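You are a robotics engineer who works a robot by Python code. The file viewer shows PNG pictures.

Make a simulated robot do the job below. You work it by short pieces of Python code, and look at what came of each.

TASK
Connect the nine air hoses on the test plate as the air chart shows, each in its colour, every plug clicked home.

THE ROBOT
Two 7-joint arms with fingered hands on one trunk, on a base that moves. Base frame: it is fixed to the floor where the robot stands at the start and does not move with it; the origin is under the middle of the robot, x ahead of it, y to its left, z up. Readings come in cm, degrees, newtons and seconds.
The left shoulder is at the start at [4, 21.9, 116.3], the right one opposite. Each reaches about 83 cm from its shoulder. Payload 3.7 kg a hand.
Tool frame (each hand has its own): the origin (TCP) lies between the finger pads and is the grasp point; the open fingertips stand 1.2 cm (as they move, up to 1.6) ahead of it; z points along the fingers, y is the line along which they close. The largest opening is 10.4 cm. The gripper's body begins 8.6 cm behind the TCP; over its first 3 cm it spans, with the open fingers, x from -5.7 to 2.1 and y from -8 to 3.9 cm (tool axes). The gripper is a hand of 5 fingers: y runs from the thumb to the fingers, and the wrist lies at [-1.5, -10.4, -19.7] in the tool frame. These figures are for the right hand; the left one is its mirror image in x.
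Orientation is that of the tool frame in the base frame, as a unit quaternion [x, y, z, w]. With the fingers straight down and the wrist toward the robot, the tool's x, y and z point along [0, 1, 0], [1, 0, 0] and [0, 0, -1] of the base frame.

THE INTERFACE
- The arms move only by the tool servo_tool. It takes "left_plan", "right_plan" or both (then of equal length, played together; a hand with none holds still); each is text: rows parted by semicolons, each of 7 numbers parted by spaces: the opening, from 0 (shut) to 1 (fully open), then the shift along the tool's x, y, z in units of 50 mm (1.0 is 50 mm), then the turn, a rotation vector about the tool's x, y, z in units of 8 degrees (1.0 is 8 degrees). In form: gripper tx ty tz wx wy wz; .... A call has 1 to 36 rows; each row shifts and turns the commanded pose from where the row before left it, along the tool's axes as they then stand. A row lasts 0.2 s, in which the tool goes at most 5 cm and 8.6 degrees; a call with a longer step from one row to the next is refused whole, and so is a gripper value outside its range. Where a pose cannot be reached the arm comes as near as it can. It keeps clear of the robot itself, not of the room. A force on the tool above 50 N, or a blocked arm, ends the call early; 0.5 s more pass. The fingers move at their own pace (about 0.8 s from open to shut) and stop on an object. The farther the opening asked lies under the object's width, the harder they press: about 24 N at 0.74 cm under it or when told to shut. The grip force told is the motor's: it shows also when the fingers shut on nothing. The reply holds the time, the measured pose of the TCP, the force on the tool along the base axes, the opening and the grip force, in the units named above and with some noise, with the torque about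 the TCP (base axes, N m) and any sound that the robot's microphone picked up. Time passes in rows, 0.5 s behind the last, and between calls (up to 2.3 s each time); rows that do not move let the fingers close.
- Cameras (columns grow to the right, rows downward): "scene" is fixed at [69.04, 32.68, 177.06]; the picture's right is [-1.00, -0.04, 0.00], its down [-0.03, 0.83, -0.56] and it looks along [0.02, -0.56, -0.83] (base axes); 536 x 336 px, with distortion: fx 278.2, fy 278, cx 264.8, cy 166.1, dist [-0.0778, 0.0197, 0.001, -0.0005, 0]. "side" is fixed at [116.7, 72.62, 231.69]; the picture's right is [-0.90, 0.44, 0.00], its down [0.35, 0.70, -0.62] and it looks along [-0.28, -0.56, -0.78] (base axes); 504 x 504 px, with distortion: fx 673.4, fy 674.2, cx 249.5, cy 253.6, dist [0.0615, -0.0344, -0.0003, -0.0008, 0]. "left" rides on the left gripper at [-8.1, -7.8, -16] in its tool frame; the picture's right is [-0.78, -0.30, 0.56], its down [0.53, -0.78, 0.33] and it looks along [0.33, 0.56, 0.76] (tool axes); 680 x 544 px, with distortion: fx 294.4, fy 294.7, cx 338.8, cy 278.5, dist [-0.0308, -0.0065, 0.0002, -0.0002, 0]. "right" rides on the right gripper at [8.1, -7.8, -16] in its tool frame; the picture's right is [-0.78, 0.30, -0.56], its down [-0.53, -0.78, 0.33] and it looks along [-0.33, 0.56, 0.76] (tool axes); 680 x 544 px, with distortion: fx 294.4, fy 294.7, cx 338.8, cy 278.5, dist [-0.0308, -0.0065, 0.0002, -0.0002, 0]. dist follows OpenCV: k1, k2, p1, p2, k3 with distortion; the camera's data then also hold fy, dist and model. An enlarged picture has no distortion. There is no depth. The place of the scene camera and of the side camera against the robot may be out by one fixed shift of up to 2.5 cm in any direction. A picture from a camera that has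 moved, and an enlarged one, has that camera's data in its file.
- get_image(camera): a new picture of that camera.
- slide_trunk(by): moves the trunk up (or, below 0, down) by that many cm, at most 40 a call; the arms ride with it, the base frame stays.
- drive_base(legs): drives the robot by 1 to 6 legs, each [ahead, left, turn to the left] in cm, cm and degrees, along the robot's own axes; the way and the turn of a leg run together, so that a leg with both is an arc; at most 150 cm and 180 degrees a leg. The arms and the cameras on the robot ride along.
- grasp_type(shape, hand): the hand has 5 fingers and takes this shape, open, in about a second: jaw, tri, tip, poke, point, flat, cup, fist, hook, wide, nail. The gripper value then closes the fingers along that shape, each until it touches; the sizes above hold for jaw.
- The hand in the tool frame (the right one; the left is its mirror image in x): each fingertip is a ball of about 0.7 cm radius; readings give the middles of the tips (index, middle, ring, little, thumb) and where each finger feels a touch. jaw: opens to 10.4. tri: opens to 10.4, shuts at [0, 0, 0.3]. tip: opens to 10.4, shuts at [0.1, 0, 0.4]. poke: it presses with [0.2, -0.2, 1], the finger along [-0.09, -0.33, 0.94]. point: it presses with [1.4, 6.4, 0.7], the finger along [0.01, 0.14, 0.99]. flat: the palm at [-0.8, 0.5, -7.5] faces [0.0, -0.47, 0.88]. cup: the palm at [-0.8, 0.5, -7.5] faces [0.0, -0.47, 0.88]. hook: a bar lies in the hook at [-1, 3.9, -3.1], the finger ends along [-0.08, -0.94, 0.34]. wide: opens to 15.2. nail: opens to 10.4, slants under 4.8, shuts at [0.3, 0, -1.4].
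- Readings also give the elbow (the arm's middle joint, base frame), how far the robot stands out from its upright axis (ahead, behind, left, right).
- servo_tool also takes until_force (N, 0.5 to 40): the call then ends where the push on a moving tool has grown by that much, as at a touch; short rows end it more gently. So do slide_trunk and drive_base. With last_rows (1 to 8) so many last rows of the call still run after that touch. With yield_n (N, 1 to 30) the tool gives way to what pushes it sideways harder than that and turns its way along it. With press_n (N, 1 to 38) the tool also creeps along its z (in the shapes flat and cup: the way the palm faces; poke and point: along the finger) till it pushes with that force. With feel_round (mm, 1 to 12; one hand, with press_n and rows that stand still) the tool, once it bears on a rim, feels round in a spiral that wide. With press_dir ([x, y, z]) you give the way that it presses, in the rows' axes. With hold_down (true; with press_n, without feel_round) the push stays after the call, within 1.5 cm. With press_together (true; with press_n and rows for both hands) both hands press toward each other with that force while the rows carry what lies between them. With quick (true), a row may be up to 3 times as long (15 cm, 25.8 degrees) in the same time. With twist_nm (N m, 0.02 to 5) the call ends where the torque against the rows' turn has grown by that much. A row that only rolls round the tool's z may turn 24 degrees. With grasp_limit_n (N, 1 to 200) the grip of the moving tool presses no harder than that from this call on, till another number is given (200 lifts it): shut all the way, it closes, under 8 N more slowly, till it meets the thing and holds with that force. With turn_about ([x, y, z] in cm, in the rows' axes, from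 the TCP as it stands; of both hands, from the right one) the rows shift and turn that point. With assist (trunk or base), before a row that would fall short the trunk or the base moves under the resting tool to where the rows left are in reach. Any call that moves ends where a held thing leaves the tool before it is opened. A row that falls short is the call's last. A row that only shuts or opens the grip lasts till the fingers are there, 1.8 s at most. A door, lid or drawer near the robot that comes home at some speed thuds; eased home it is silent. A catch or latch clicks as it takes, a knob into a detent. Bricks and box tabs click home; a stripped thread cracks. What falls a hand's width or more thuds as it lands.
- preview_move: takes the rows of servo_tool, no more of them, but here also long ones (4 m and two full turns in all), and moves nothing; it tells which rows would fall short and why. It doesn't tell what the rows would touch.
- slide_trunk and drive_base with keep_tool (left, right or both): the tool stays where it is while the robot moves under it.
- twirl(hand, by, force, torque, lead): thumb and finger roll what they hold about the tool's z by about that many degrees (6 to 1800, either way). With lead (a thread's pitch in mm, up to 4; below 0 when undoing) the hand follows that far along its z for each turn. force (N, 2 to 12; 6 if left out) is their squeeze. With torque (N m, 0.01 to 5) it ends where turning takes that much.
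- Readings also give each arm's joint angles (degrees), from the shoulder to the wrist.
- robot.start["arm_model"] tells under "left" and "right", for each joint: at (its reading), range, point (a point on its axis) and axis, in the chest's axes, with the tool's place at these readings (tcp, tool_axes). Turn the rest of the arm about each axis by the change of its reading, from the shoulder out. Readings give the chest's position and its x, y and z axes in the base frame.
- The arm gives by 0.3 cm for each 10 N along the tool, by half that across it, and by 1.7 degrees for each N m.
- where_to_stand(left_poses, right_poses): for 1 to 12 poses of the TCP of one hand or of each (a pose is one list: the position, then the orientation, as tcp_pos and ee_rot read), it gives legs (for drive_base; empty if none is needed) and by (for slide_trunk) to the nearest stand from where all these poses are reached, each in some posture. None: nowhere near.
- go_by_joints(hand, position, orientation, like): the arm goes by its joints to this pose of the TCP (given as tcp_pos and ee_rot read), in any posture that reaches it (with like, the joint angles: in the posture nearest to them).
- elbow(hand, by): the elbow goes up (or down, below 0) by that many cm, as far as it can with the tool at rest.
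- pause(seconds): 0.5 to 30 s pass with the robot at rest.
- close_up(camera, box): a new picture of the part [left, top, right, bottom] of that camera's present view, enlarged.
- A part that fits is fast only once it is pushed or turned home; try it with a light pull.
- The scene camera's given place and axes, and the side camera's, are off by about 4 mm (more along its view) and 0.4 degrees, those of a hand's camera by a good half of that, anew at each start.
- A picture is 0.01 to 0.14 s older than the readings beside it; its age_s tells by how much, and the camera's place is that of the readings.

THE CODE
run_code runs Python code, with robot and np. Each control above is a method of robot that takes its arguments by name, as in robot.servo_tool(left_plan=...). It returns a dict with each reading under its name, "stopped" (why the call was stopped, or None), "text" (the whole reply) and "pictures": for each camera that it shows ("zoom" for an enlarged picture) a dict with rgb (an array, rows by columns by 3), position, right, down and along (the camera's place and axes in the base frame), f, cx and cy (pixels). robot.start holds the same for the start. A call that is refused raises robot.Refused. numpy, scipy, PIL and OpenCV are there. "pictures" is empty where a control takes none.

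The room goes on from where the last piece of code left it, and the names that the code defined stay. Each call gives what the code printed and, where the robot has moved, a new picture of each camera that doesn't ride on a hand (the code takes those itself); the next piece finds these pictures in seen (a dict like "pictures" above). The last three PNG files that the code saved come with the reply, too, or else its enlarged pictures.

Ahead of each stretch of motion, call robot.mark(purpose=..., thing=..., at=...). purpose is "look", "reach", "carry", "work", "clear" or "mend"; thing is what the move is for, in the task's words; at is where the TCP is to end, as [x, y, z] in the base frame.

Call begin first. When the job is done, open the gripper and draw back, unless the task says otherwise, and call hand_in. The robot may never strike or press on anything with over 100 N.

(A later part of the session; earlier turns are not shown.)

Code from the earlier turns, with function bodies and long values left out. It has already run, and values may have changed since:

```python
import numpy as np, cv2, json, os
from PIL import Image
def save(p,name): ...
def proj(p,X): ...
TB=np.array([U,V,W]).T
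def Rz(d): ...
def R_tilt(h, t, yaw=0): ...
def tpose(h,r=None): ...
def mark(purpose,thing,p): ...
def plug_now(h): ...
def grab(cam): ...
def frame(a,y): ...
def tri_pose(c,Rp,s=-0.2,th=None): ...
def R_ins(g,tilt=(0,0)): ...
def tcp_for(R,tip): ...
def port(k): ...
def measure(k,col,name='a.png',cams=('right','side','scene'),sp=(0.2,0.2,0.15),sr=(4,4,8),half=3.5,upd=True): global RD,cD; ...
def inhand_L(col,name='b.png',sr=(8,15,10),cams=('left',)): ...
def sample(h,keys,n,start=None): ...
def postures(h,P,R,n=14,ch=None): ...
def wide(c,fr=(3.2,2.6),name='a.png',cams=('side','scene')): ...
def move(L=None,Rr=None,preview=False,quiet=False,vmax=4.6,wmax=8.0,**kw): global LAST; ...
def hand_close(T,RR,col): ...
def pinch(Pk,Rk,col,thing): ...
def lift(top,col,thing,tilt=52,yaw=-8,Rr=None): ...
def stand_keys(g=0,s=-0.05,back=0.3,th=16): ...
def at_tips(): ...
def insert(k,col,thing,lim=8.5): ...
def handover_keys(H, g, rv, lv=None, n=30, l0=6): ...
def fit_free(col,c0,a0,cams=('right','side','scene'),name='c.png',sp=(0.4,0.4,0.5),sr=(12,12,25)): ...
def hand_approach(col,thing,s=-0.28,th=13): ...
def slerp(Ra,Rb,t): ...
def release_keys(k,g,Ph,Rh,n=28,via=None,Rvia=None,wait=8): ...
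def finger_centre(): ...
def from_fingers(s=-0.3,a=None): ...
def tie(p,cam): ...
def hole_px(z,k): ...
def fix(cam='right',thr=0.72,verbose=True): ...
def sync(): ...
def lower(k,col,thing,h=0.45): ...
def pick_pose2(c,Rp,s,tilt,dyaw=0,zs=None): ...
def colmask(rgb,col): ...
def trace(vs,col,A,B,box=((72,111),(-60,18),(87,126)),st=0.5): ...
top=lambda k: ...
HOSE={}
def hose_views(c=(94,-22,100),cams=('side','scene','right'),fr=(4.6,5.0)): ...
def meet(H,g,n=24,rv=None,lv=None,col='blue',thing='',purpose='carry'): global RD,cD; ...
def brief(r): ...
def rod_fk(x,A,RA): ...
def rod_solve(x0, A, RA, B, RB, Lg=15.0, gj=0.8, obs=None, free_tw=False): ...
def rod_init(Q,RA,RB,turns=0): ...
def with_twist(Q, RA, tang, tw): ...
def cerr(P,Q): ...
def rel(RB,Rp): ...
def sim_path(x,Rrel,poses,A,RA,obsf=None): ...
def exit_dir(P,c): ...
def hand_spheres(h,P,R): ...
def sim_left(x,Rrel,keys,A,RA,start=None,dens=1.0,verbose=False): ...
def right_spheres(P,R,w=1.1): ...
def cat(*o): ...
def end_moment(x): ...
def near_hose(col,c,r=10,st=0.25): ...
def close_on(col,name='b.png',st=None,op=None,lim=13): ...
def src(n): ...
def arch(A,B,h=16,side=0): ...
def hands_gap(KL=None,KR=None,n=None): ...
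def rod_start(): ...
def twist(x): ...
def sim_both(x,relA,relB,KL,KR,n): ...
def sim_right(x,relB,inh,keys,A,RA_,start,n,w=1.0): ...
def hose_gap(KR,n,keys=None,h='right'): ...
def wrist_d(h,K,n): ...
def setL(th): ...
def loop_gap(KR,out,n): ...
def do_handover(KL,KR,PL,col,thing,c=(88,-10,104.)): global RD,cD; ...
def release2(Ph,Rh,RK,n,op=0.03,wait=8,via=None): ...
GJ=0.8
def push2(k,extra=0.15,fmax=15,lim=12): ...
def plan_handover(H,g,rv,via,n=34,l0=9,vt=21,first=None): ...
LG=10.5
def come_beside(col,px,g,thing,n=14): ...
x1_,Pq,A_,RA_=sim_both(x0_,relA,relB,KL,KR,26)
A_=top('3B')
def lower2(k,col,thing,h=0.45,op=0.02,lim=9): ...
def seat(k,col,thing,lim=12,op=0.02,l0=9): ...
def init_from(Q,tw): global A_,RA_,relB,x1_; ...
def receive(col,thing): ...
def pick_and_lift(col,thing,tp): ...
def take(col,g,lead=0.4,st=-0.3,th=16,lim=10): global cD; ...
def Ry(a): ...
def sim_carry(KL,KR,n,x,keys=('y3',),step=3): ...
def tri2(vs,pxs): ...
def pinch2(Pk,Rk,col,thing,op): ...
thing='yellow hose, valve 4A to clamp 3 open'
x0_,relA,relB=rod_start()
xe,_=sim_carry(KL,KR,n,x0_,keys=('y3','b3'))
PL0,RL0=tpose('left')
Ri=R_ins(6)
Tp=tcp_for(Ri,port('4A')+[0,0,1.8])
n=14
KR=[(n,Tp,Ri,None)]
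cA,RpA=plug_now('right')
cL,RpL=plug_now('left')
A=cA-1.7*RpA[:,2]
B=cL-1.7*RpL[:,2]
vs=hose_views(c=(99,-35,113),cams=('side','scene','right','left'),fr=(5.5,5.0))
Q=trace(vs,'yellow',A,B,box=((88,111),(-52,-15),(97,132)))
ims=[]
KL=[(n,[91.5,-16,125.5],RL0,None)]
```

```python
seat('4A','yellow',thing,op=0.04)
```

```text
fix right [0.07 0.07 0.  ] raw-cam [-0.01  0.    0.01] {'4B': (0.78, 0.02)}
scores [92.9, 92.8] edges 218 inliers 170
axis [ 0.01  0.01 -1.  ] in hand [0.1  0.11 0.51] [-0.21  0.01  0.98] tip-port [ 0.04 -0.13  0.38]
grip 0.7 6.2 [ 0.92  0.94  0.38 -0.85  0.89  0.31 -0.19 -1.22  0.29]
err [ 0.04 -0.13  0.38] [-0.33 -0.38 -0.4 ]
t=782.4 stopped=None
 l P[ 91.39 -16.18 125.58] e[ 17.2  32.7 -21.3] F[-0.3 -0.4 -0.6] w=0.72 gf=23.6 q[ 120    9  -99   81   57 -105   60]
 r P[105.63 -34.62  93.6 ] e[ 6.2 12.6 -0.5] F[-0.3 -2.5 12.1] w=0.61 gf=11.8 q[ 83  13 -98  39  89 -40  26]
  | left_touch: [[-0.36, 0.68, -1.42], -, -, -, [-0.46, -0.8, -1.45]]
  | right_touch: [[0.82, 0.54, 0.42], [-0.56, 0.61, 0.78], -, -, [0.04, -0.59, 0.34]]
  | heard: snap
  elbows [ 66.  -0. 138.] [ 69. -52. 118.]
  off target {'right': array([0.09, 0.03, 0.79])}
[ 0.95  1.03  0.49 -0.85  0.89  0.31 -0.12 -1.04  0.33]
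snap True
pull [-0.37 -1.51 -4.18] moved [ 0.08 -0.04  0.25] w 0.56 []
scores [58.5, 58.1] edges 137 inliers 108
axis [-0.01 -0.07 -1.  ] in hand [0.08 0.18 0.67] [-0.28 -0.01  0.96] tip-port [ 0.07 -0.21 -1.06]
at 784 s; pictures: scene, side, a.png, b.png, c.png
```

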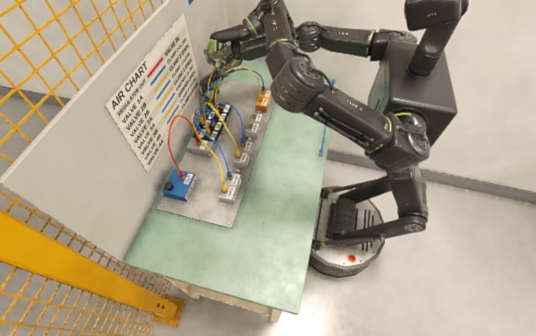

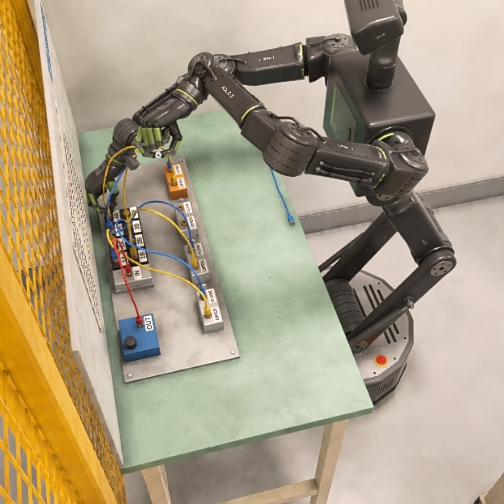

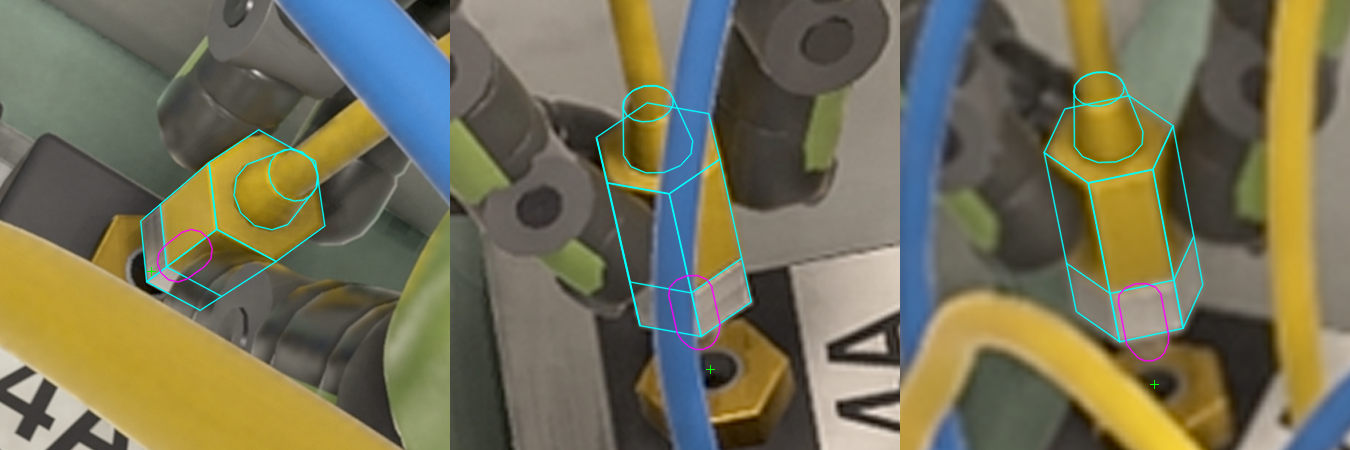

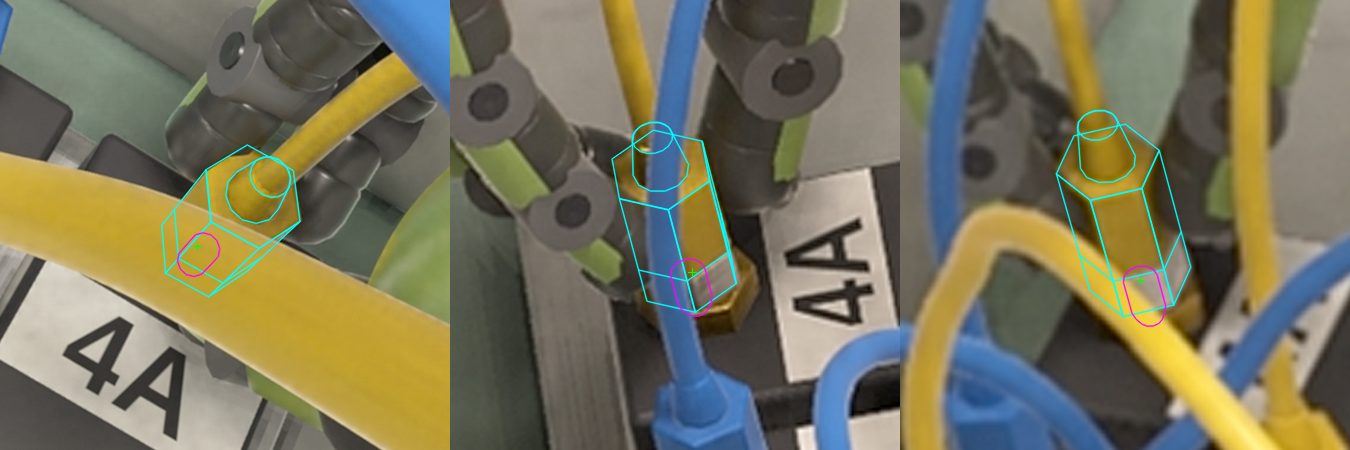

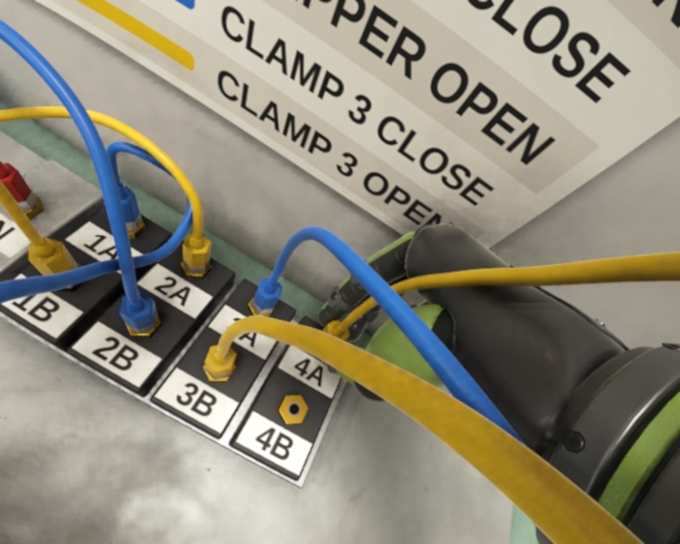

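```python
im=inhand_L('yellow',name='c.png',sr=(8,25,10))
cL,RpL=plug_now('left'); B=cL-1.7*RpL[:,2]; A=top('4A'); print(A,B)
vs=hose_views(c=(99,-30,111),cams=('side','scene','right','left'),fr=(5.5,5.0))
Q=trace(vs,'yellow',A,B,box=((88,111),(-45,-12),(94,130)))
def show_trace(vs,Qs,name='a.png'):
    ims=[]
    for v in vs:
        im=np.asarray(v['rgb']).astype(np.uint8).copy()
        for Q in Qs:
            if Q is None: continue
            W=Q@TB.T; ok=(W-v['position'])@v['along']>2
            for p in proj(v,W[ok]): cv2.circle(im,tuple(int(a) for a in p),2,(255,0,255),-1)
        ims.append(cv2.resize(im,(600,480),interpolation=cv2.INTER_AREA))
    while len(ims)<4: ims.append(np.zeros_like(ims[0]))
    Image.fromarray(np.vstack([np.hstack(ims[:2]),np.hstack(ims[2:4])])).save(name)
show_trace(vs,[Q])
```

```text
scores [44.3, 44.2] edges 81 inliers 80
left in hand [-1.15  0.21 -1.04] theta 91.5 swivel 4.0 axis [-0.19  0.79  0.58]
[105.78 -34.41  94.93] [ 92.13 -19.09 124.81]
yellow len 39.5 [[106, -34, 95], [104, -32, 96], [102, -30, 98], [101, -29, 100], [101, -26, 102], [101, -26, 106], [100, -25, 109], [100, -24, 112], [99, -24, 115], [97, -23, 117], [96, -21, 120], [94, -19, 122], [92, -19, 125]]
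at 784 s; pictures: c.png, a.png
```

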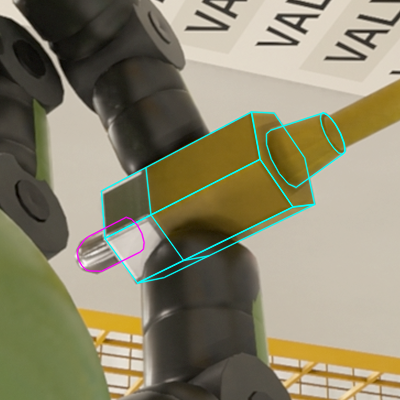

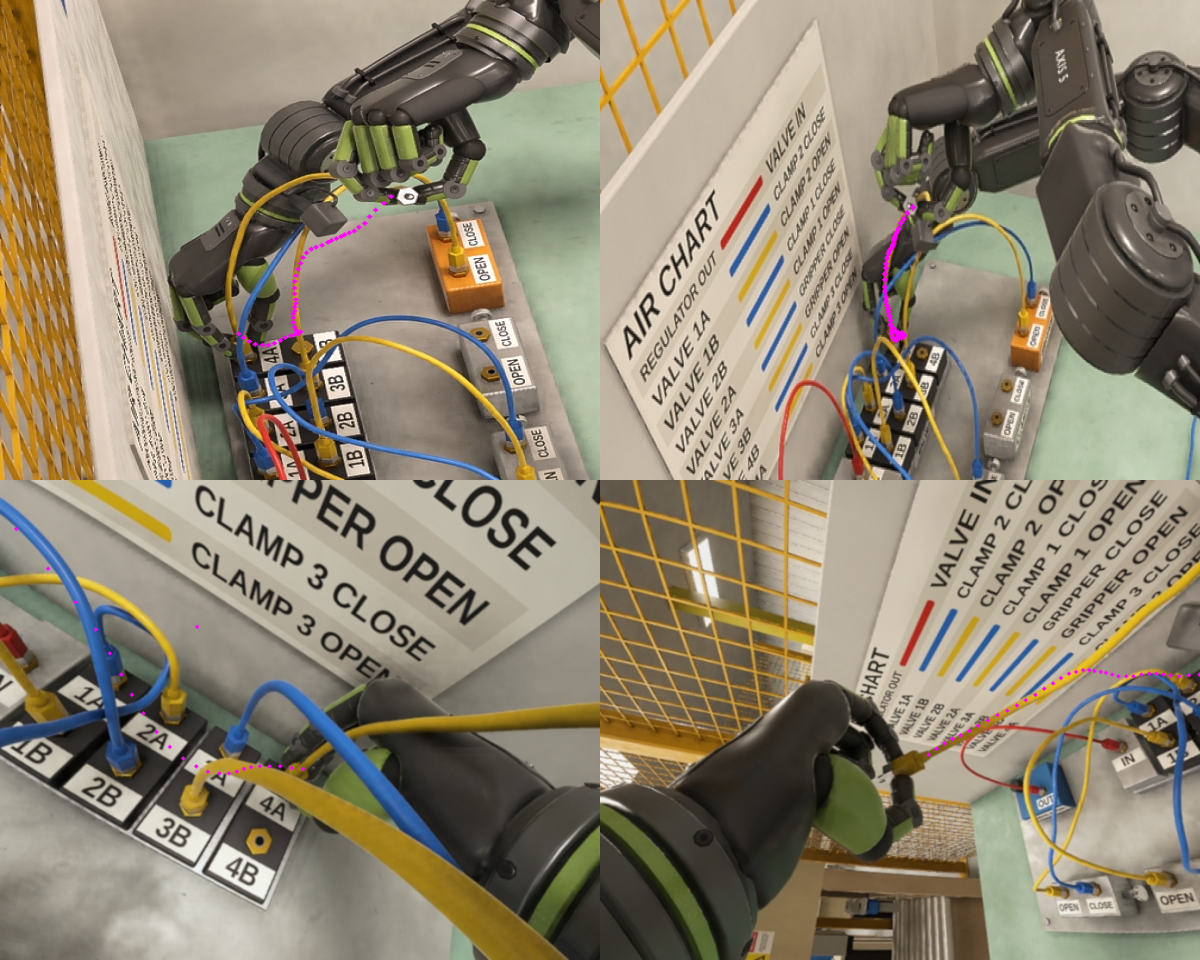

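```python
from scipy.interpolate import splprep,splev
def poly(pts,m=49):
    pts=np.array(pts,float); tck,u=splprep(pts.T,s=0,k=min(3,len(pts)-1)); q=np.array(splev(np.linspace(0,1,400),tck)).T
    s=np.r_[0,np.cumsum(np.linalg.norm(np.diff(q,axis=0),axis=1))]; t=np.linspace(0,s[-1],m); return np.array([np.interp(t,s,q[:,j]) for j in range(3)]).T
Q=poly([A,[105.3,-34.6,100],[104,-35,106],[100,-35,113],[96,-31,118],[93.5,-25,121.5],B])
DT=[cv2.distanceTransform((~colmask(v['rgb'],'yellow')).astype(np.uint8),cv2.DIST_L2,5) for v in vs]
def img_err(Pq):
    o=[]
    for v,dt in zip(vs,DT):
        W=Pq@TB.T; zz=(W-v['position'])@v['along']; ok=zz>3; uv=proj(v,W[ok]); H_,W_=dt.shape
        m=(uv[:,0]>=0)&(uv[:,0]<W_-1)&(uv[:,1]>=0)&(uv[:,1]<H_-1)
        o.append(np.minimum(dt[uv[m,1].astype(int),uv[m,0].astype(int)]*zz[ok][m]/v['f'],2).mean())
    return np.round(o,2)
res={}
for tw in (-120,-80,-40,0,40,80,120):
    init_from(Q,tw); _,Pq=rod_solve(x1_,A_,RA_,Q[-1],plug_now('left')[1]@relB,LG,GJ,obs=tuple(a[:-3] for a in right_spheres(*tpose('right'),0.5))); res[tw]=Pq; print(tw,img_err(poly(Pq)),Pq[::3].round().astype(int).tolist())
show_trace(vs,[poly(res[-40])])
```

```text
fit 2.7 tw -111
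-120 [1.17 0.77 0.57 0.37] [[106, -34, 95], [103, -35, 103], [97, -35, 109], [92, -30, 114], [92, -23, 121]]
fit 2.7 tw -72
-80 [1.11 0.72 0.54 0.37] [[106, -34, 95], [103, -35, 103], [97, -35, 109], [92, -30, 115], [92, -24, 121]]
fit 2.6 tw -34
-40 [1.07 0.68 0.54 0.37] [[106, -34, 95], [103, -35, 103], [97, -35, 109], [92, -30, 115], [92, -24, 121]]
fit 4.1 tw -0
0 [1.4  1.21 0.46 0.38] [[106, -34, 95], [101, -35, 102], [94, -34, 107], [91, -29, 114], [92, -23, 121]]
fit 4.0 tw 38
40 [1.35 1.18 0.46 0.34] [[106, -34, 95], [101, -35, 102], [94, -34, 107], [91, -29, 114], [92, -23, 121]]
fit 4.0 tw 76
80 [1.29 1.15 0.45 0.36] [[106, -34, 95], [101, -35, 102], [94, -34, 107], [91, -29, 114], [92, -24, 121]]
fit 4.4 tw 106
120 [1.38 1.21 0.47 0.33] [[106, -34, 95], [101, -34, 102], [93, -33, 107], [90, -29, 114], [92, -24, 121]]
at 784 s; pictures: a.png
```

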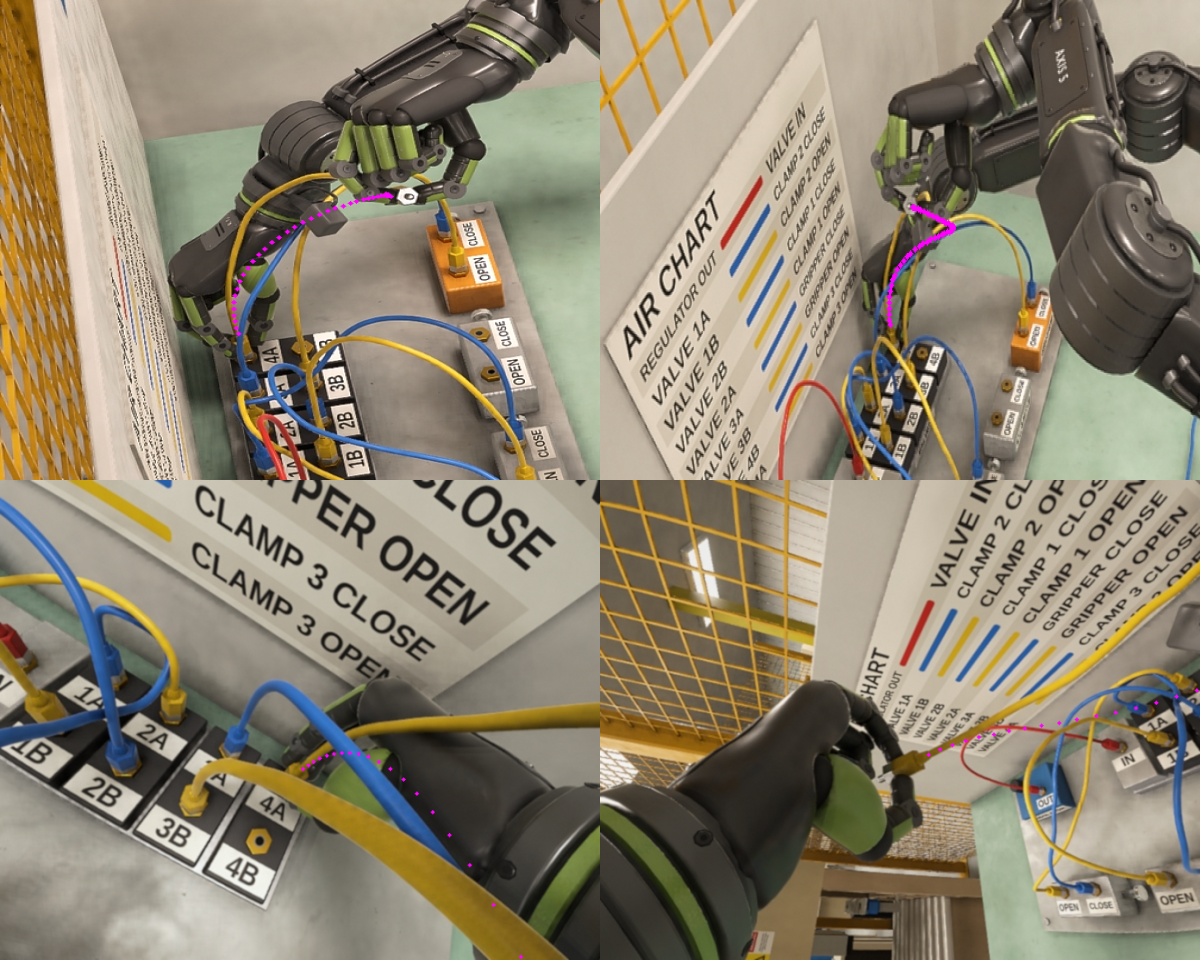

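```python
init_from(Q,-40)
P,R=tpose('right'); PLn,RLn=tpose('left')
for H,g in (((78,-33,107),-55),((81,-30,107),-55),((81,-30,108),-65)):
    H=np.array(H,float); Rp=frame([0,0,-1.],Rz(g+3)@[1,0,0]); T,RR=tri_pose(H,Rp,s=-0.3)
    rv=[(11,[103.5,-44,101],slerp(R,RR,0.0),None),(17,[96,-50.5,108],slerp(R,RR,0.1),None),(23,[85,-50,111.5],slerp(R,RR,0.4),None),(29,H+[-5,-11,4.5],slerp(R,RR,0.85),None)]
    print(H,g); KL,KR,PL,x2,out=plan_handover(H,g,rv,[85,-19,119],n=35,l0=9,vt=22)
    print({k:round(float(np.linalg.norm(poly(out[-1])[:,None]-HOSE[k][None],axis=2).min()),1) for k in('y3','b3','b1')})
```

```text
fit 2.6 tw -34
[ 78. -33. 107.] -55
jump 4.9 twist 70 [[106, -34, 95], [105, -35, 101], [102, -35, 106], [97, -35, 110], [92, -35, 113], [86, -35, 115], [81, -34, 114], [78, -33, 109]] [(-15, 0.8, 4.6), (-14, 2.9, 6.7), (-13, 5.7, 7.8), (-12, 8.7, 8.0)]
loop [-0.6, -0.4, 0.9, 3.6, 6.2, 8.2, 10.4, 12.2, 13.2, 14.6, 16.3, 16.8, 16.8, 14.9, 9.8, 6.1, 4.7]
wrists 28.0 28.0 hands 5.5 {'y1': (np.float64(15.1), 0), 'b1': (np.float64(9.8), 0), 'r': (np.float64(19.7), 0), 'y2': (np.float64(8.8), 0), 'b2': (np.float64(10.1), 2), 'y3': (np.float64(0.1), 2), 'b3': (np.float64(-0.1), 2)} {'y1': (np.float64(11.6), 26), 'b1': (np.float64(9.3), 29), 'r': (np.float64(21.2), 0), 'y2': (np.float64(20.5), 27), 'b2': (np.float64(17.8), 27), 'y3': (np.float64(12.3), 33), 'b3': (np.float64(16.2), 33)}
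{'y3': 0.7, 'b3': 0.8, 'b1': 10.7}
[ 81. -30. 107.] -55
jump 4.1 twist 56 [[106, -34, 95], [105, -35, 101], [103, -35, 106], [99, -35, 111], [94, -34, 114], [89, -33, 116], [83, -31, 114], [81, -30, 109]] [(-23, 0.7, 4.6), (-22, 2.5, 7.0), (-21, 5.2, 8.4), (-20, 8.1, 8.9)]
loop [-0.6, -0.4, 0.9, 3.6, 6.2, 8.2, 10.4, 12.3, 13.3, 14.8, 16.3, 16.3, 15.2, 13.2, 9.2, 5.8, 4.6]
wrists 29.0 31.0 hands 5.5 {'y1': (np.float64(15.1), 0), 'b1': (np.float64(9.8), 0), 'r': (np.float64(19.7), 0), 'y2': (np.float64(8.8), 0), 'b2': (np.float64(10.1), 2), 'y3': (np.float64(0.1), 2), 'b3': (np.float64(-0.1), 2)} {'y1': (np.float64(10.1), 27), 'b1': (np.float64(6.3), 31), 'r': (np.float64(21.1), 26), 'y2': (np.float64(18.5), 28), 'b2': (np.float64(15.8), 28), 'y3': (np.float64(13.2), 33), 'b3': (np.float64(16.3), 33)}
{'y3': 2.5, 'b3': 2.2, 'b1': 10.7}
[ 81. -30. 108.] -65
jump 3.9 twist 64 [[106, -34, 95], [105, -35, 101], [103, -35, 106], [99, -35, 111], [94, -35, 115], [89, -33, 116], [83, -31, 115], [81, -30, 110]] [(-25, 0.7, 4.6), (-24, 2.7, 6.9), (-22, 5.4, 8.1), (-21, 8.4, 8.4)]
loop [-0.6, -0.4, 0.9, 3.6, 6.2, 8.2, 10.5, 12.4, 13.4, 14.8, 16.3, 16.3, 15.1, 13.0, 8.8, 5.9, 4.7]
wrists 29.0 33.0 hands 5.5 {'y1': (np.float64(15.1), 0), 'b1': (np.float64(9.8), 0), 'r': (np.float64(19.7), 0), 'y2': (np.float64(8.8), 0), 'b2': (np.float64(10.1), 2), 'y3': (np.float64(0.1), 2), 'b3': (np.float64(-0.1), 2)} {'y1': (np.float64(9.4), 29), 'b1': (np.float64(6.0), 31), 'r': (np.float64(20.7), 26), 'y2': (np.float64(17.8), 29), 'b2': (np.float64(15.0), 28), 'y3': (np.float64(12.9), 33), 'b3': (np.float64(15.8), 33)}
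{'y3': 2.5, 'b3': 2.2, 'b1': 10.7}
at 784 s; pictures: none, as the robot has not moved
```

```python
for k,A0 in (('C3O',top('4A')),('C3C',top('4B'))):
  Bk=top(k); Qf=poly([A0,A0+[-1,0.3,8],(A0+Bk)/2+[0,0,16],Bk+[1,-0.3,8],Bk]); xx,RB_=with_twist(Qf,frame([0,0,1.],[1,0,0]),np.array([0,0,-1.]),60); xx,Pf=rod_solve(xx,A0,frame([0,0,1.],[1,0,0]),Bk,RB_,LG,GJ); Pf=poly(Pf); print(Pf[::4].round().astype(int).tolist())
  for g in (-25,-40,-55,-70,-85):
    Rp=frame([0,0,-1.],Rz(g+3)@[1,0,0]); T,RR=tri_pose(port(k)+[0,0,1.6],Rp,s=-0.3); C,rad=right_spheres(T,RR,1.0)
    gp={h:round(float((np.linalg.norm(C[:-3,None]-HOSE[h][None],axis=2)-rad[:-3,None]-0.3).min()),1) for h in('y3','b3','b1','y1')}
    own=round(float((np.linalg.norm(C[:-3,None]-Pf[None,:-4],axis=2)-rad[:-3,None]-0.3).min()),1)
    ps=postures('right',T,RR,n=6)
    print(k,g,gp,'own',own,'wrist',(T+RR@[-1.5,-10.4,-19.7]).round(),[(p[0],p[2].tolist()) for p in ps[:2]])
```

```text
[[106, -34, 95], [106, -34, 98], [105, -34, 102], [104, -34, 105], [102, -33, 108], [99, -32, 110], [96, -31, 110], [93, -29, 110], [90, -28, 108], [88, -27, 105], [87, -27, 102], [86, -27, 98], [86, -27, 95]]
C3O -25 {'y3': 7.3, 'b3': 10.2, 'b1': 5.2, 'y1': 13.6} own -0.4 wrist [ 74. -28. 113.] [(33, [69.0, -55.0, 123.0]), (27, [67.0, -56.0, 114.0])]
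C3O -40 {'y3': 7.8, 'b3': 11.2, 'b1': 5.5, 'y1': 13.1} own -0.2 wrist [ 75. -25. 113.] [(20, [68.0, -53.0, 116.0]), (8, [57.0, -43.0, 97.0])]
C3O -55 {'y3': 8.7, 'b3': 12.1, 'b1': 4.6, 'y1': 12.0} own -0.0 wrist [ 76. -22. 113.] [(15, [69.0, -50.0, 118.0]), (4, [56.0, -38.0, 98.0])]
C3O -70 {'y3': 10.0, 'b3': 12.6, 'b1': 3.6, 'y1': 10.6} own 0.2 wrist [ 77. -19. 113.] [(12, [70.0, -47.0, 120.0]), (0, [57.0, -35.0, 99.0])]
C3O -85 {'y3': 10.6, 'b3': 13.1, 'b1': 2.6, 'y1': 8.0} own 0.4 wrist [ 79. -17. 113.] [(10, [70.0, -44.0, 121.0])]
[[101, -34, 95], [101, -35, 98], [101, -35, 102], [101, -35, 105], [99, -34, 109], [97, -34, 111], [94, -33, 112], [90, -33, 111], [88, -32, 109], [86, -32, 105], [86, -32, 102], [86, -32, 98], [86, -33, 95]]
C3C -25 {'y3': 1.7, 'b3': 5.8, 'b1': 10.2, 'y1': 17.6} own 0.3 wrist [ 74. -34. 113.] [(29, [65.0, -61.0, 113.0]), (29, [67.0, -61.0, 122.0])]
C3C -40 {'y3': 2.5, 'b3': 6.7, 'b1': 10.1, 'y1': 18.1} own 0.2 wrist [ 75. -30. 113.] [(21, [67.0, -59.0, 115.0]), (10, [55.0, -44.0, 96.0])]
C3C -55 {'y3': 3.7, 'b3': 7.9, 'b1': 9.0, 'y1': 16.3} own 0.1 wrist [ 76. -28. 113.] [(15, [68.0, -56.0, 117.0]), (7, [55.0, -39.0, 96.0])]
C3C -70 {'y3': 4.8, 'b3': 8.5, 'b1': 8.0, 'y1': 13.4} own -0.1 wrist [ 77. -25. 113.] [(12, [69.0, -52.0, 120.0]), (3, [55.0, -36.0, 97.0])]
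C3C -85 {'y3': 5.2, 'b3': 9.0, 'b1': 6.9, 'y1': 10.5} own -0.2 wrist [ 79. -23. 113.] [(11, [70.0, -49.0, 121.0])]
at 784 s; pictures: none, as the robot has not moved
```

```python
H=np.array([81,-30,107.]); g=-55
Rp=frame([0,0,-1.],Rz(g+3)@[1,0,0]); T,RR=tri_pose(H,Rp,s=-0.3); P,R=tpose('right')
rv=[(11,[103.5,-44,101],slerp(R,RR,0.0),None),(17,[96,-50.5,108],slerp(R,RR,0.1),None),(23,[85,-49.5,111.5],slerp(R,RR,0.4),None),(29,H+[-5,-11.5,4.5],slerp(R,RR,0.85),None)]
KL,KR,PL,x2,out=plan_handover(H,g,rv,[85,-19,119],n=35,l0=9,vt=22)
print(hose_gap(KR,35,keys=('y3','b3')))
o=[]
for p,r_,g_ in sample('right',KR,35):
    C,rad=right_spheres(p,r_,max(g_*10.4,1)); o.append(round(float(min((np.linalg.norm(C[:-3,None]-HOSE[k][None],axis=2)-rad[:-3,None]-0.3).min() for k in('y3','b3'))),1))
print(o, max((lambda C,r:(C[:,0]+r).max())(*right_spheres(p,r_,g_*10.4)) for p,r_,g_ in sample('right',KR,35)))
print(move(L=KL,Rr=KR,preview=True))
```

```text
jump 4.1 twist 56 [[106, -34, 95], [105, -35, 101], [103, -35, 106], [99, -35, 111], [94, -34, 114], [89, -33, 116], [83, -31, 114], [81, -30, 109]] [(-23, 0.7, 4.6), (-22, 2.5, 7.0), (-21, 5.2, 8.4), (-20, 8.1, 8.9)]
loop [-0.6, -0.4, 0.9, 3.6, 6.2, 8.2, 10.4, 12.3, 13.2, 14.6, 15.9, 15.9, 15.2, 13.6, 9.5, 6.0, 4.6]
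wrists 29.0 31.0 hands 5.5 {'y1': (np.float64(15.1), 0), 'b1': (np.float64(9.8), 0), 'r': (np.float64(19.7), 0), 'y2': (np.float64(8.8), 0), 'b2': (np.float64(10.1), 2), 'y3': (np.float64(0.1), 2), 'b3': (np.float64(-0.1), 2)} {'y1': (np.float64(10.1), 27), 'b1': (np.float64(6.3), 31), 'r': (np.float64(21.1), 26), 'y2': (np.float64(18.5), 28), 'b2': (np.float64(15.8), 28), 'y3': (np.float64(13.2), 33), 'b3': (np.float64(16.3), 33)}
{'y3': (np.float64(0.1), 2), 'b3': (np.float64(-0.1), 2)}
[-0.0, -0.1, -0.1, -0.1, 0.3, 1.1, 2.2, 3.3, 4.6, 5.1, 5.5, 5.9, 6.1, 6.5, 7.0, 7.3, 7.2, 7.0, 6.7, 6.8, 7.2, 7.2, 7.4, 7.8, 8.3, 8.9, 9.5, 9.9, 10.4, 10.5, 10.4, 10.4, 10.7, 11.1, 11.5, 11.6] 111.08693956124435
35 rows: every row is in reach
True
at 784 s; pictures: scene, side
```

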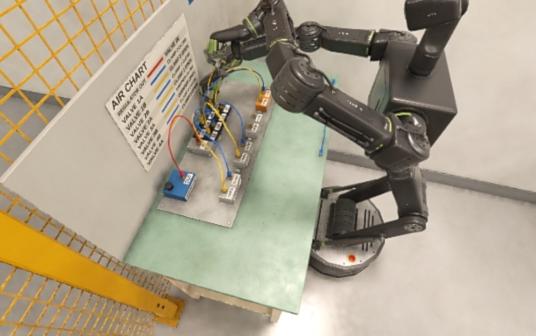

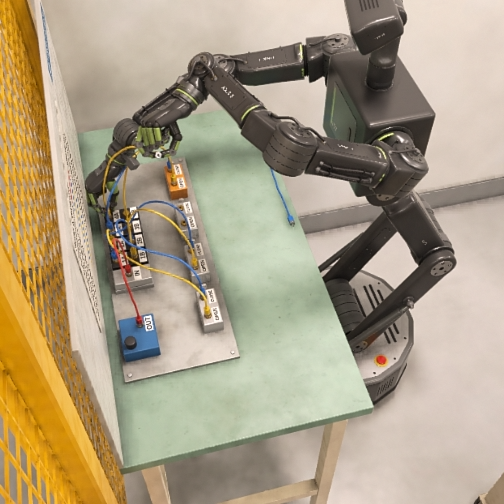

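```python
do_handover(KL,KR,PL,'yellow',thing,c=(90,-30,104.))
```

```text
35 rows: every row is in reach
t=791.5 stopped=None
 l P[ 81.55 -31.24 106.02] e[147.2 -85.7 112.3] F[-0.2 -0.2  0. ] w=0.71 gf=23.7 q[ 39  23 -75 120 -38 -68 168]
 r P[ 76.5  -33.09 111.28] e[-51.9  10.8   0.1] F[-1.1  0.1 -0.1] w=2.56 gf=0.2 q[ 120   21 -103  118   85 -101  147]
  | left_touch: [[-0.52, 0.65, -1.34], -, -, -, [-0.38, -0.67, -1.34]]
  elbows [57.  7. 99.] [ 64. -57. 137.]
  off target {'left': array([ 0.17, -0.2 ,  0.13]), 'right': array([0.12, 0.03, 0.12])}
no ports
scores [44.1, 44.1] edges 88 inliers 87
left in hand [-1.25  0.2  -1.07] theta 93.6 swivel 2.7 axis [-0.04  0.02 -1.  ]
scores [145.6, 145.2] edges 328 inliers 265
plug [ 80.88 -30.03 107.32] [-0.03  0.01 -1.  ] in hand [4.5  0.3  4.89] [-0.21 -0.03  0.98] tips in plug frame [array([-0.3 , -4.75, -3.7 ]), array([ 0.11, -6.3 , -3.39]), array([ 3.97, -4.41, -3.55])]
at 792 s; pictures: scene, side, a.png, b.png, c.png
```

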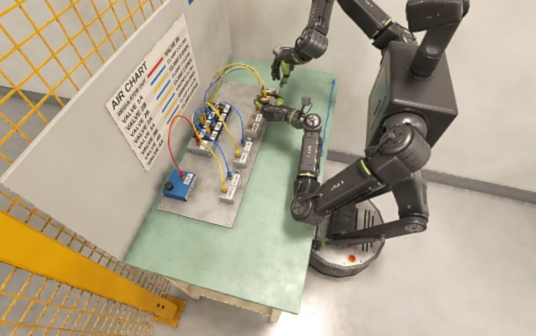

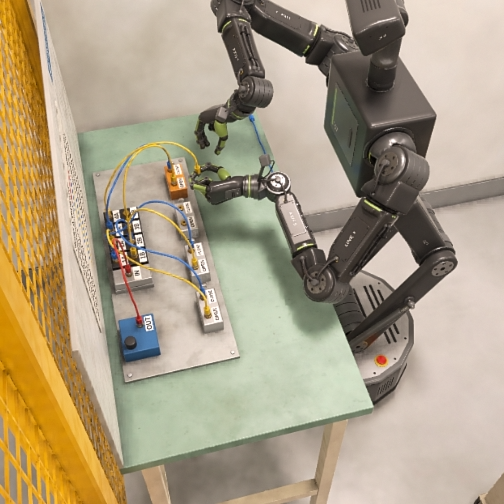

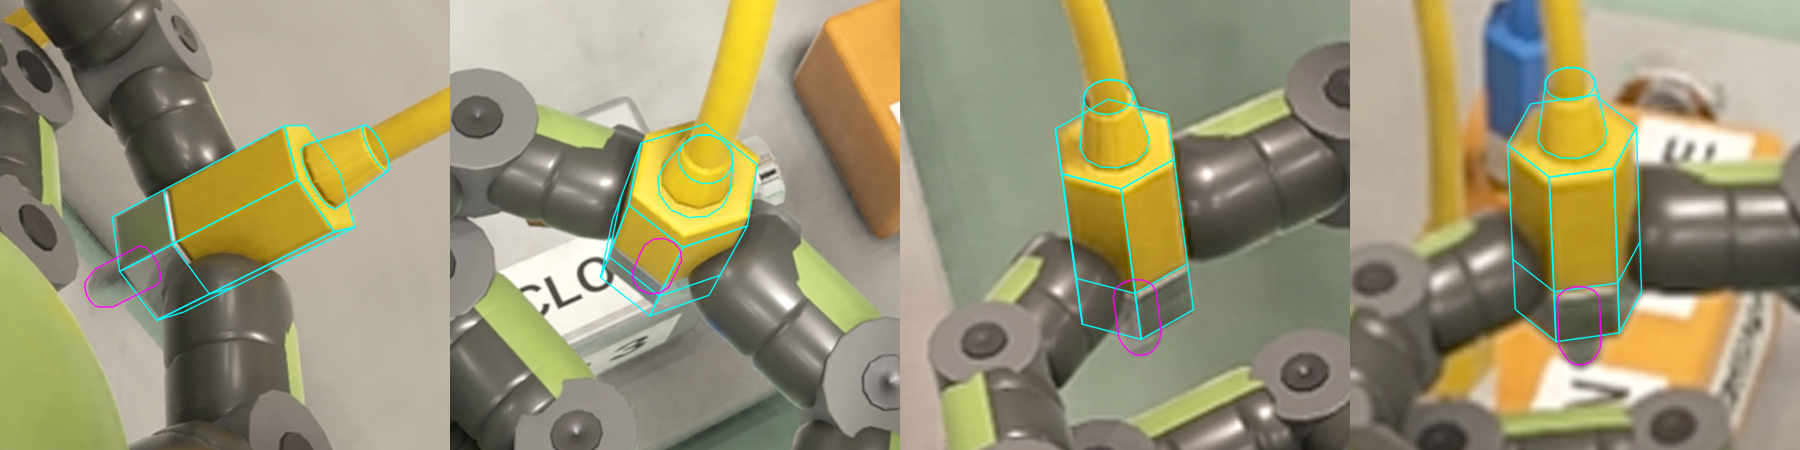

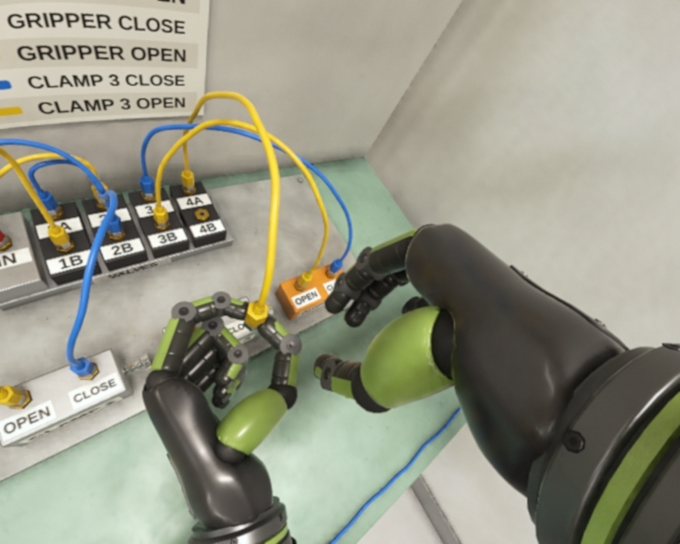

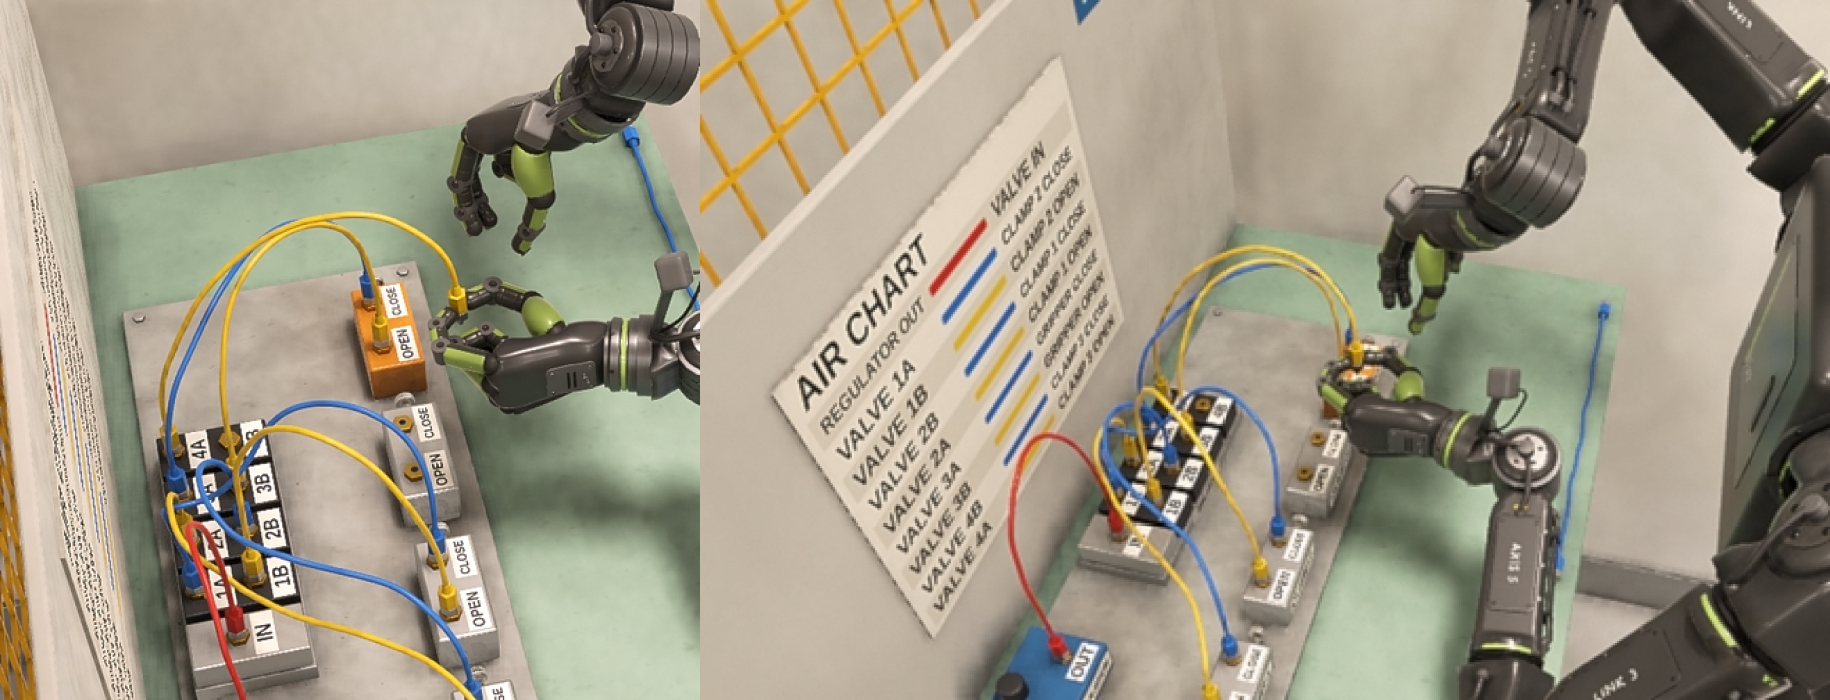

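```python
print(receive('yellow',thing))
```

```text
g -58.862457992367226 gap [0.32 1.14 0.88 0.13 0.57 0.65]
scores [65.9, 65.7] edges 212 inliers 166
plug [ 80.82 -29.98 107.3 ] [-0.02 -0.01 -1.  ] in hand [-0.09  0.36  0.9 ] [-0.22  0.02  0.97] tips in plug frame [array([-1.7 ,  0.23, -0.67]), array([-0.97, -1.36, -0.27]), array([ 1.98,  0.74, -0.6 ])]
at tips [0.03 0.34] s -0.55 axis [-0.22  0.02  0.97]
at tips [0.03 0.34] s -0.55 axis [-0.22  0.02  0.97]
t=796.4 stopped=None
 l P[ 81.54 -31.23 106.02] e[147.  -85.7 112.1] F[-0.5 -0.1 -0.3] w=0.71 gf=23.9 q[ 39  23 -75 120 -38 -68 168]
 r P[ 80.69 -29.98 108.1 ] e[-59.3  11.7   1.4] F[0.7 0.1 0.1] w=0.91 gf=11.0 q[ 115   13 -106  105   82  -99  150]
  | left_touch: [[-0.5, 0.77, -1.45], -, -, -, [-0.47, -0.83, -1.39]]
  | right_touch: [[0.73, 0.77, 0.19], [-0.57, 0.67, 0.69], -, -, [0.1, -0.53, 0.25]]
  elbows [57.  7. 99.] [ 67. -53. 135.]
  off target {'right': array([ 0.02, -0.11,  0.11])}
scores [36.3, 36.0] edges 106 inliers 84
plug [ 80.88 -30.09 107.31] [-0.05  0.08 -1.  ] in hand [-0.08  0.19  0.78] [-0.21 -0.07  0.98] tips in plug frame [array([-0.68,  0.56, -0.69]), array([-0.49, -1.13, -0.29]), array([ 1.19,  0.49, -0.58])]
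at tips [0.01 0.22] s -0.43 axis [-0.21 -0.07  0.98]
[ 0.82  0.63  0.3  -0.86  1.1   0.38  0.03 -1.06  0.12]
True
at 796 s; pictures: scene, side, a.png, b.png, c.png
```

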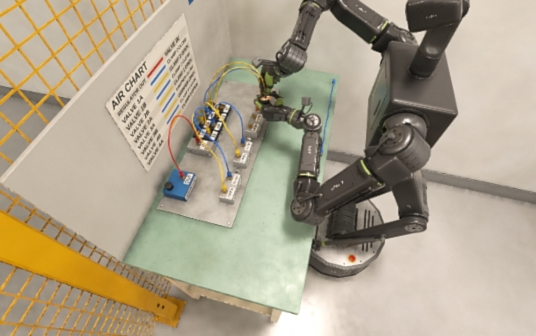

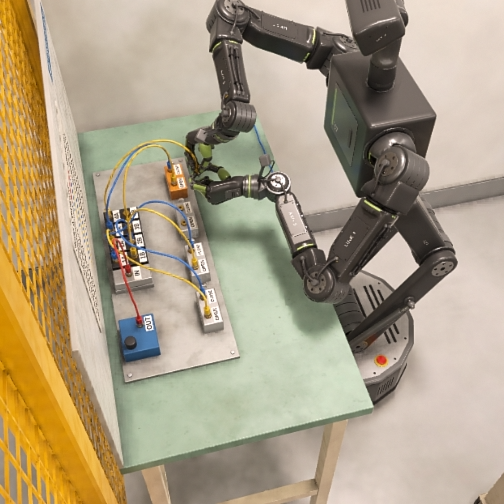

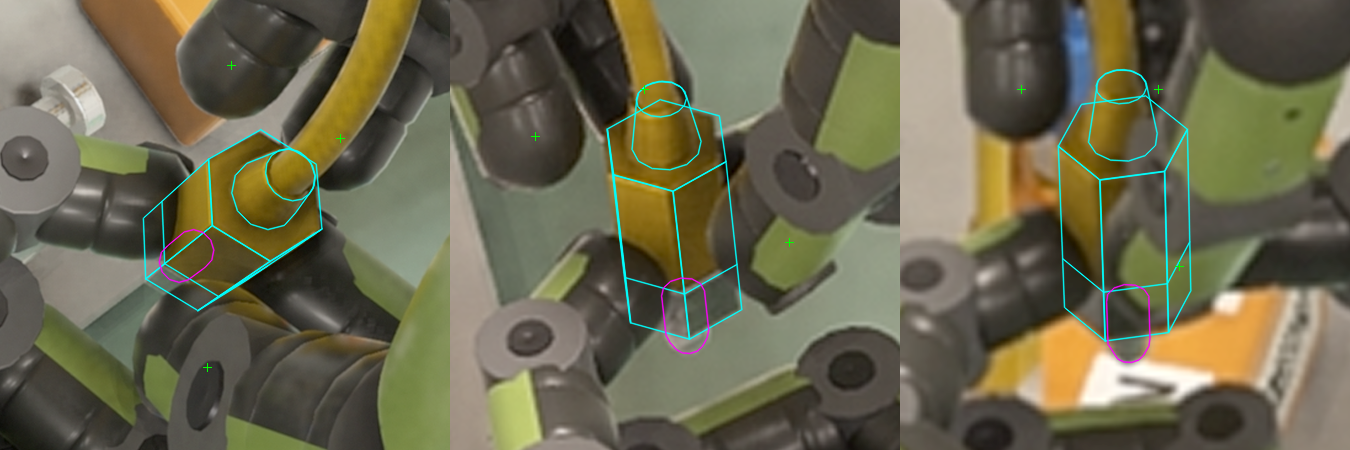

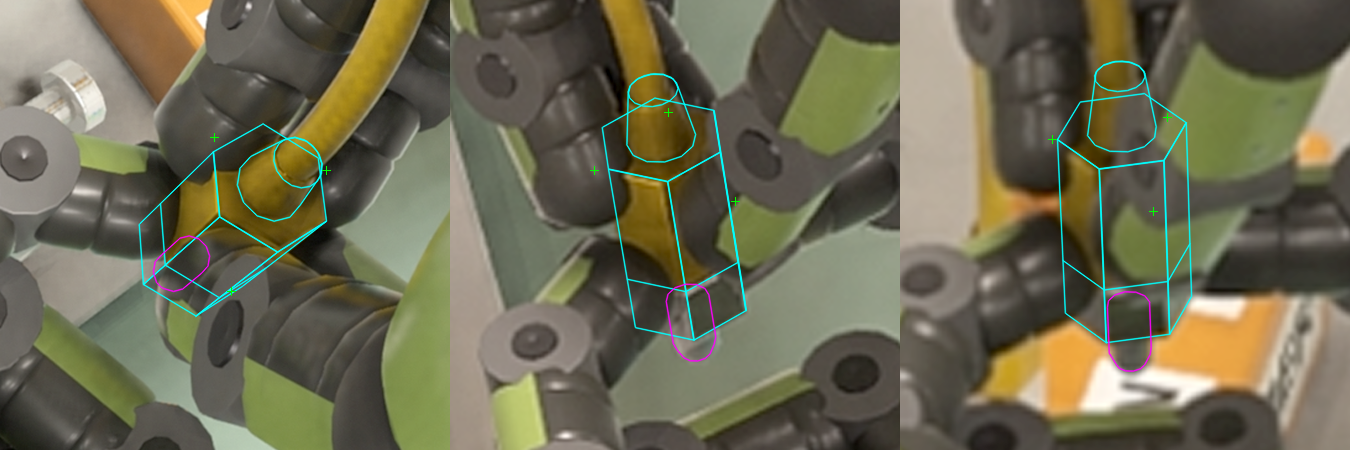

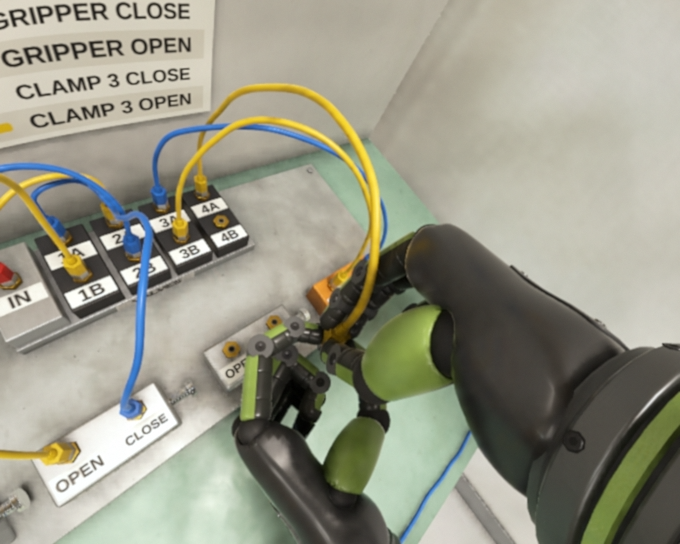

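```python
P,R=tpose('right'); Ri=R_ins(-52); Tp=tcp_for(Ri,port('C3O')+[0,0,1.8]); n=28
RK=[(18,(P+Tp)/2+[1.0,0,0.5],slerp(R,Ri,0.6),None),(n,Tp,Ri,None)]
KL,KR=release2(np.array([72,0,103.]),R_tilt('left',0,0),RK,n,op=0.04,wait=9,via=[74,-11,106])
print(hands_gap(KL,KR),hose_gap(KL,n,h='left'),hose_gap(KR,n),wrist_d('left',KL,n).min())
if move(L=KL,Rr=KR,preview=True):
    mark('carry',thing,Tp); move(L=KL,Rr=KR,grasp_limit_n=10); fix(thr=0.6); measure('C3O','yellow'); save(grab('right'),'b.png'); wide((92,-30,102),fr=(4.6,3.6),name='c.png')
```

```text
[3.5 3.5 3.5 3.5 3.5 3.5 3.6 3.9 4.3 5.  5.8 6.4 6.9 7.6 8.  7.8 7.6 7.6 7.7 7.8 8.1 8.4 8.7 9.  9.2 9.4 9.6 9.7 9.8] {'y1': (np.float64(11.0), 14), 'b1': (np.float64(6.3), 6), 'r': (np.float64(23.4), 0), 'y2': (np.float64(12.7), 28), 'b2': (np.float64(13.3), 28), 'y3': (np.float64(13.0), 0), 'b3': (np.float64(16.1), 0)} {'y1': (np.float64(11.5), 28), 'b1': (np.float64(4.5), 28), 'r': (np.float64(20.0), 28), 'y2': (np.float64(17.8), 28), 'b2': (np.float64(13.2), 28), 'y3': (np.float64(8.0), 16), 'b3': (np.float64(10.8), 18)} 21.0
28 rows: left hand would fall short: row 14, 15, 16, 17, 18, 19, 20, 22 (row 14: joint 4 at its end (1 is at the shoulder); short by 0.8 cm and 3.0 degrees; another posture of the arm reaches the last pose; with assist the robot looks for a place from which the rows are in reach)
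at 796 s; pictures: scene, side
```

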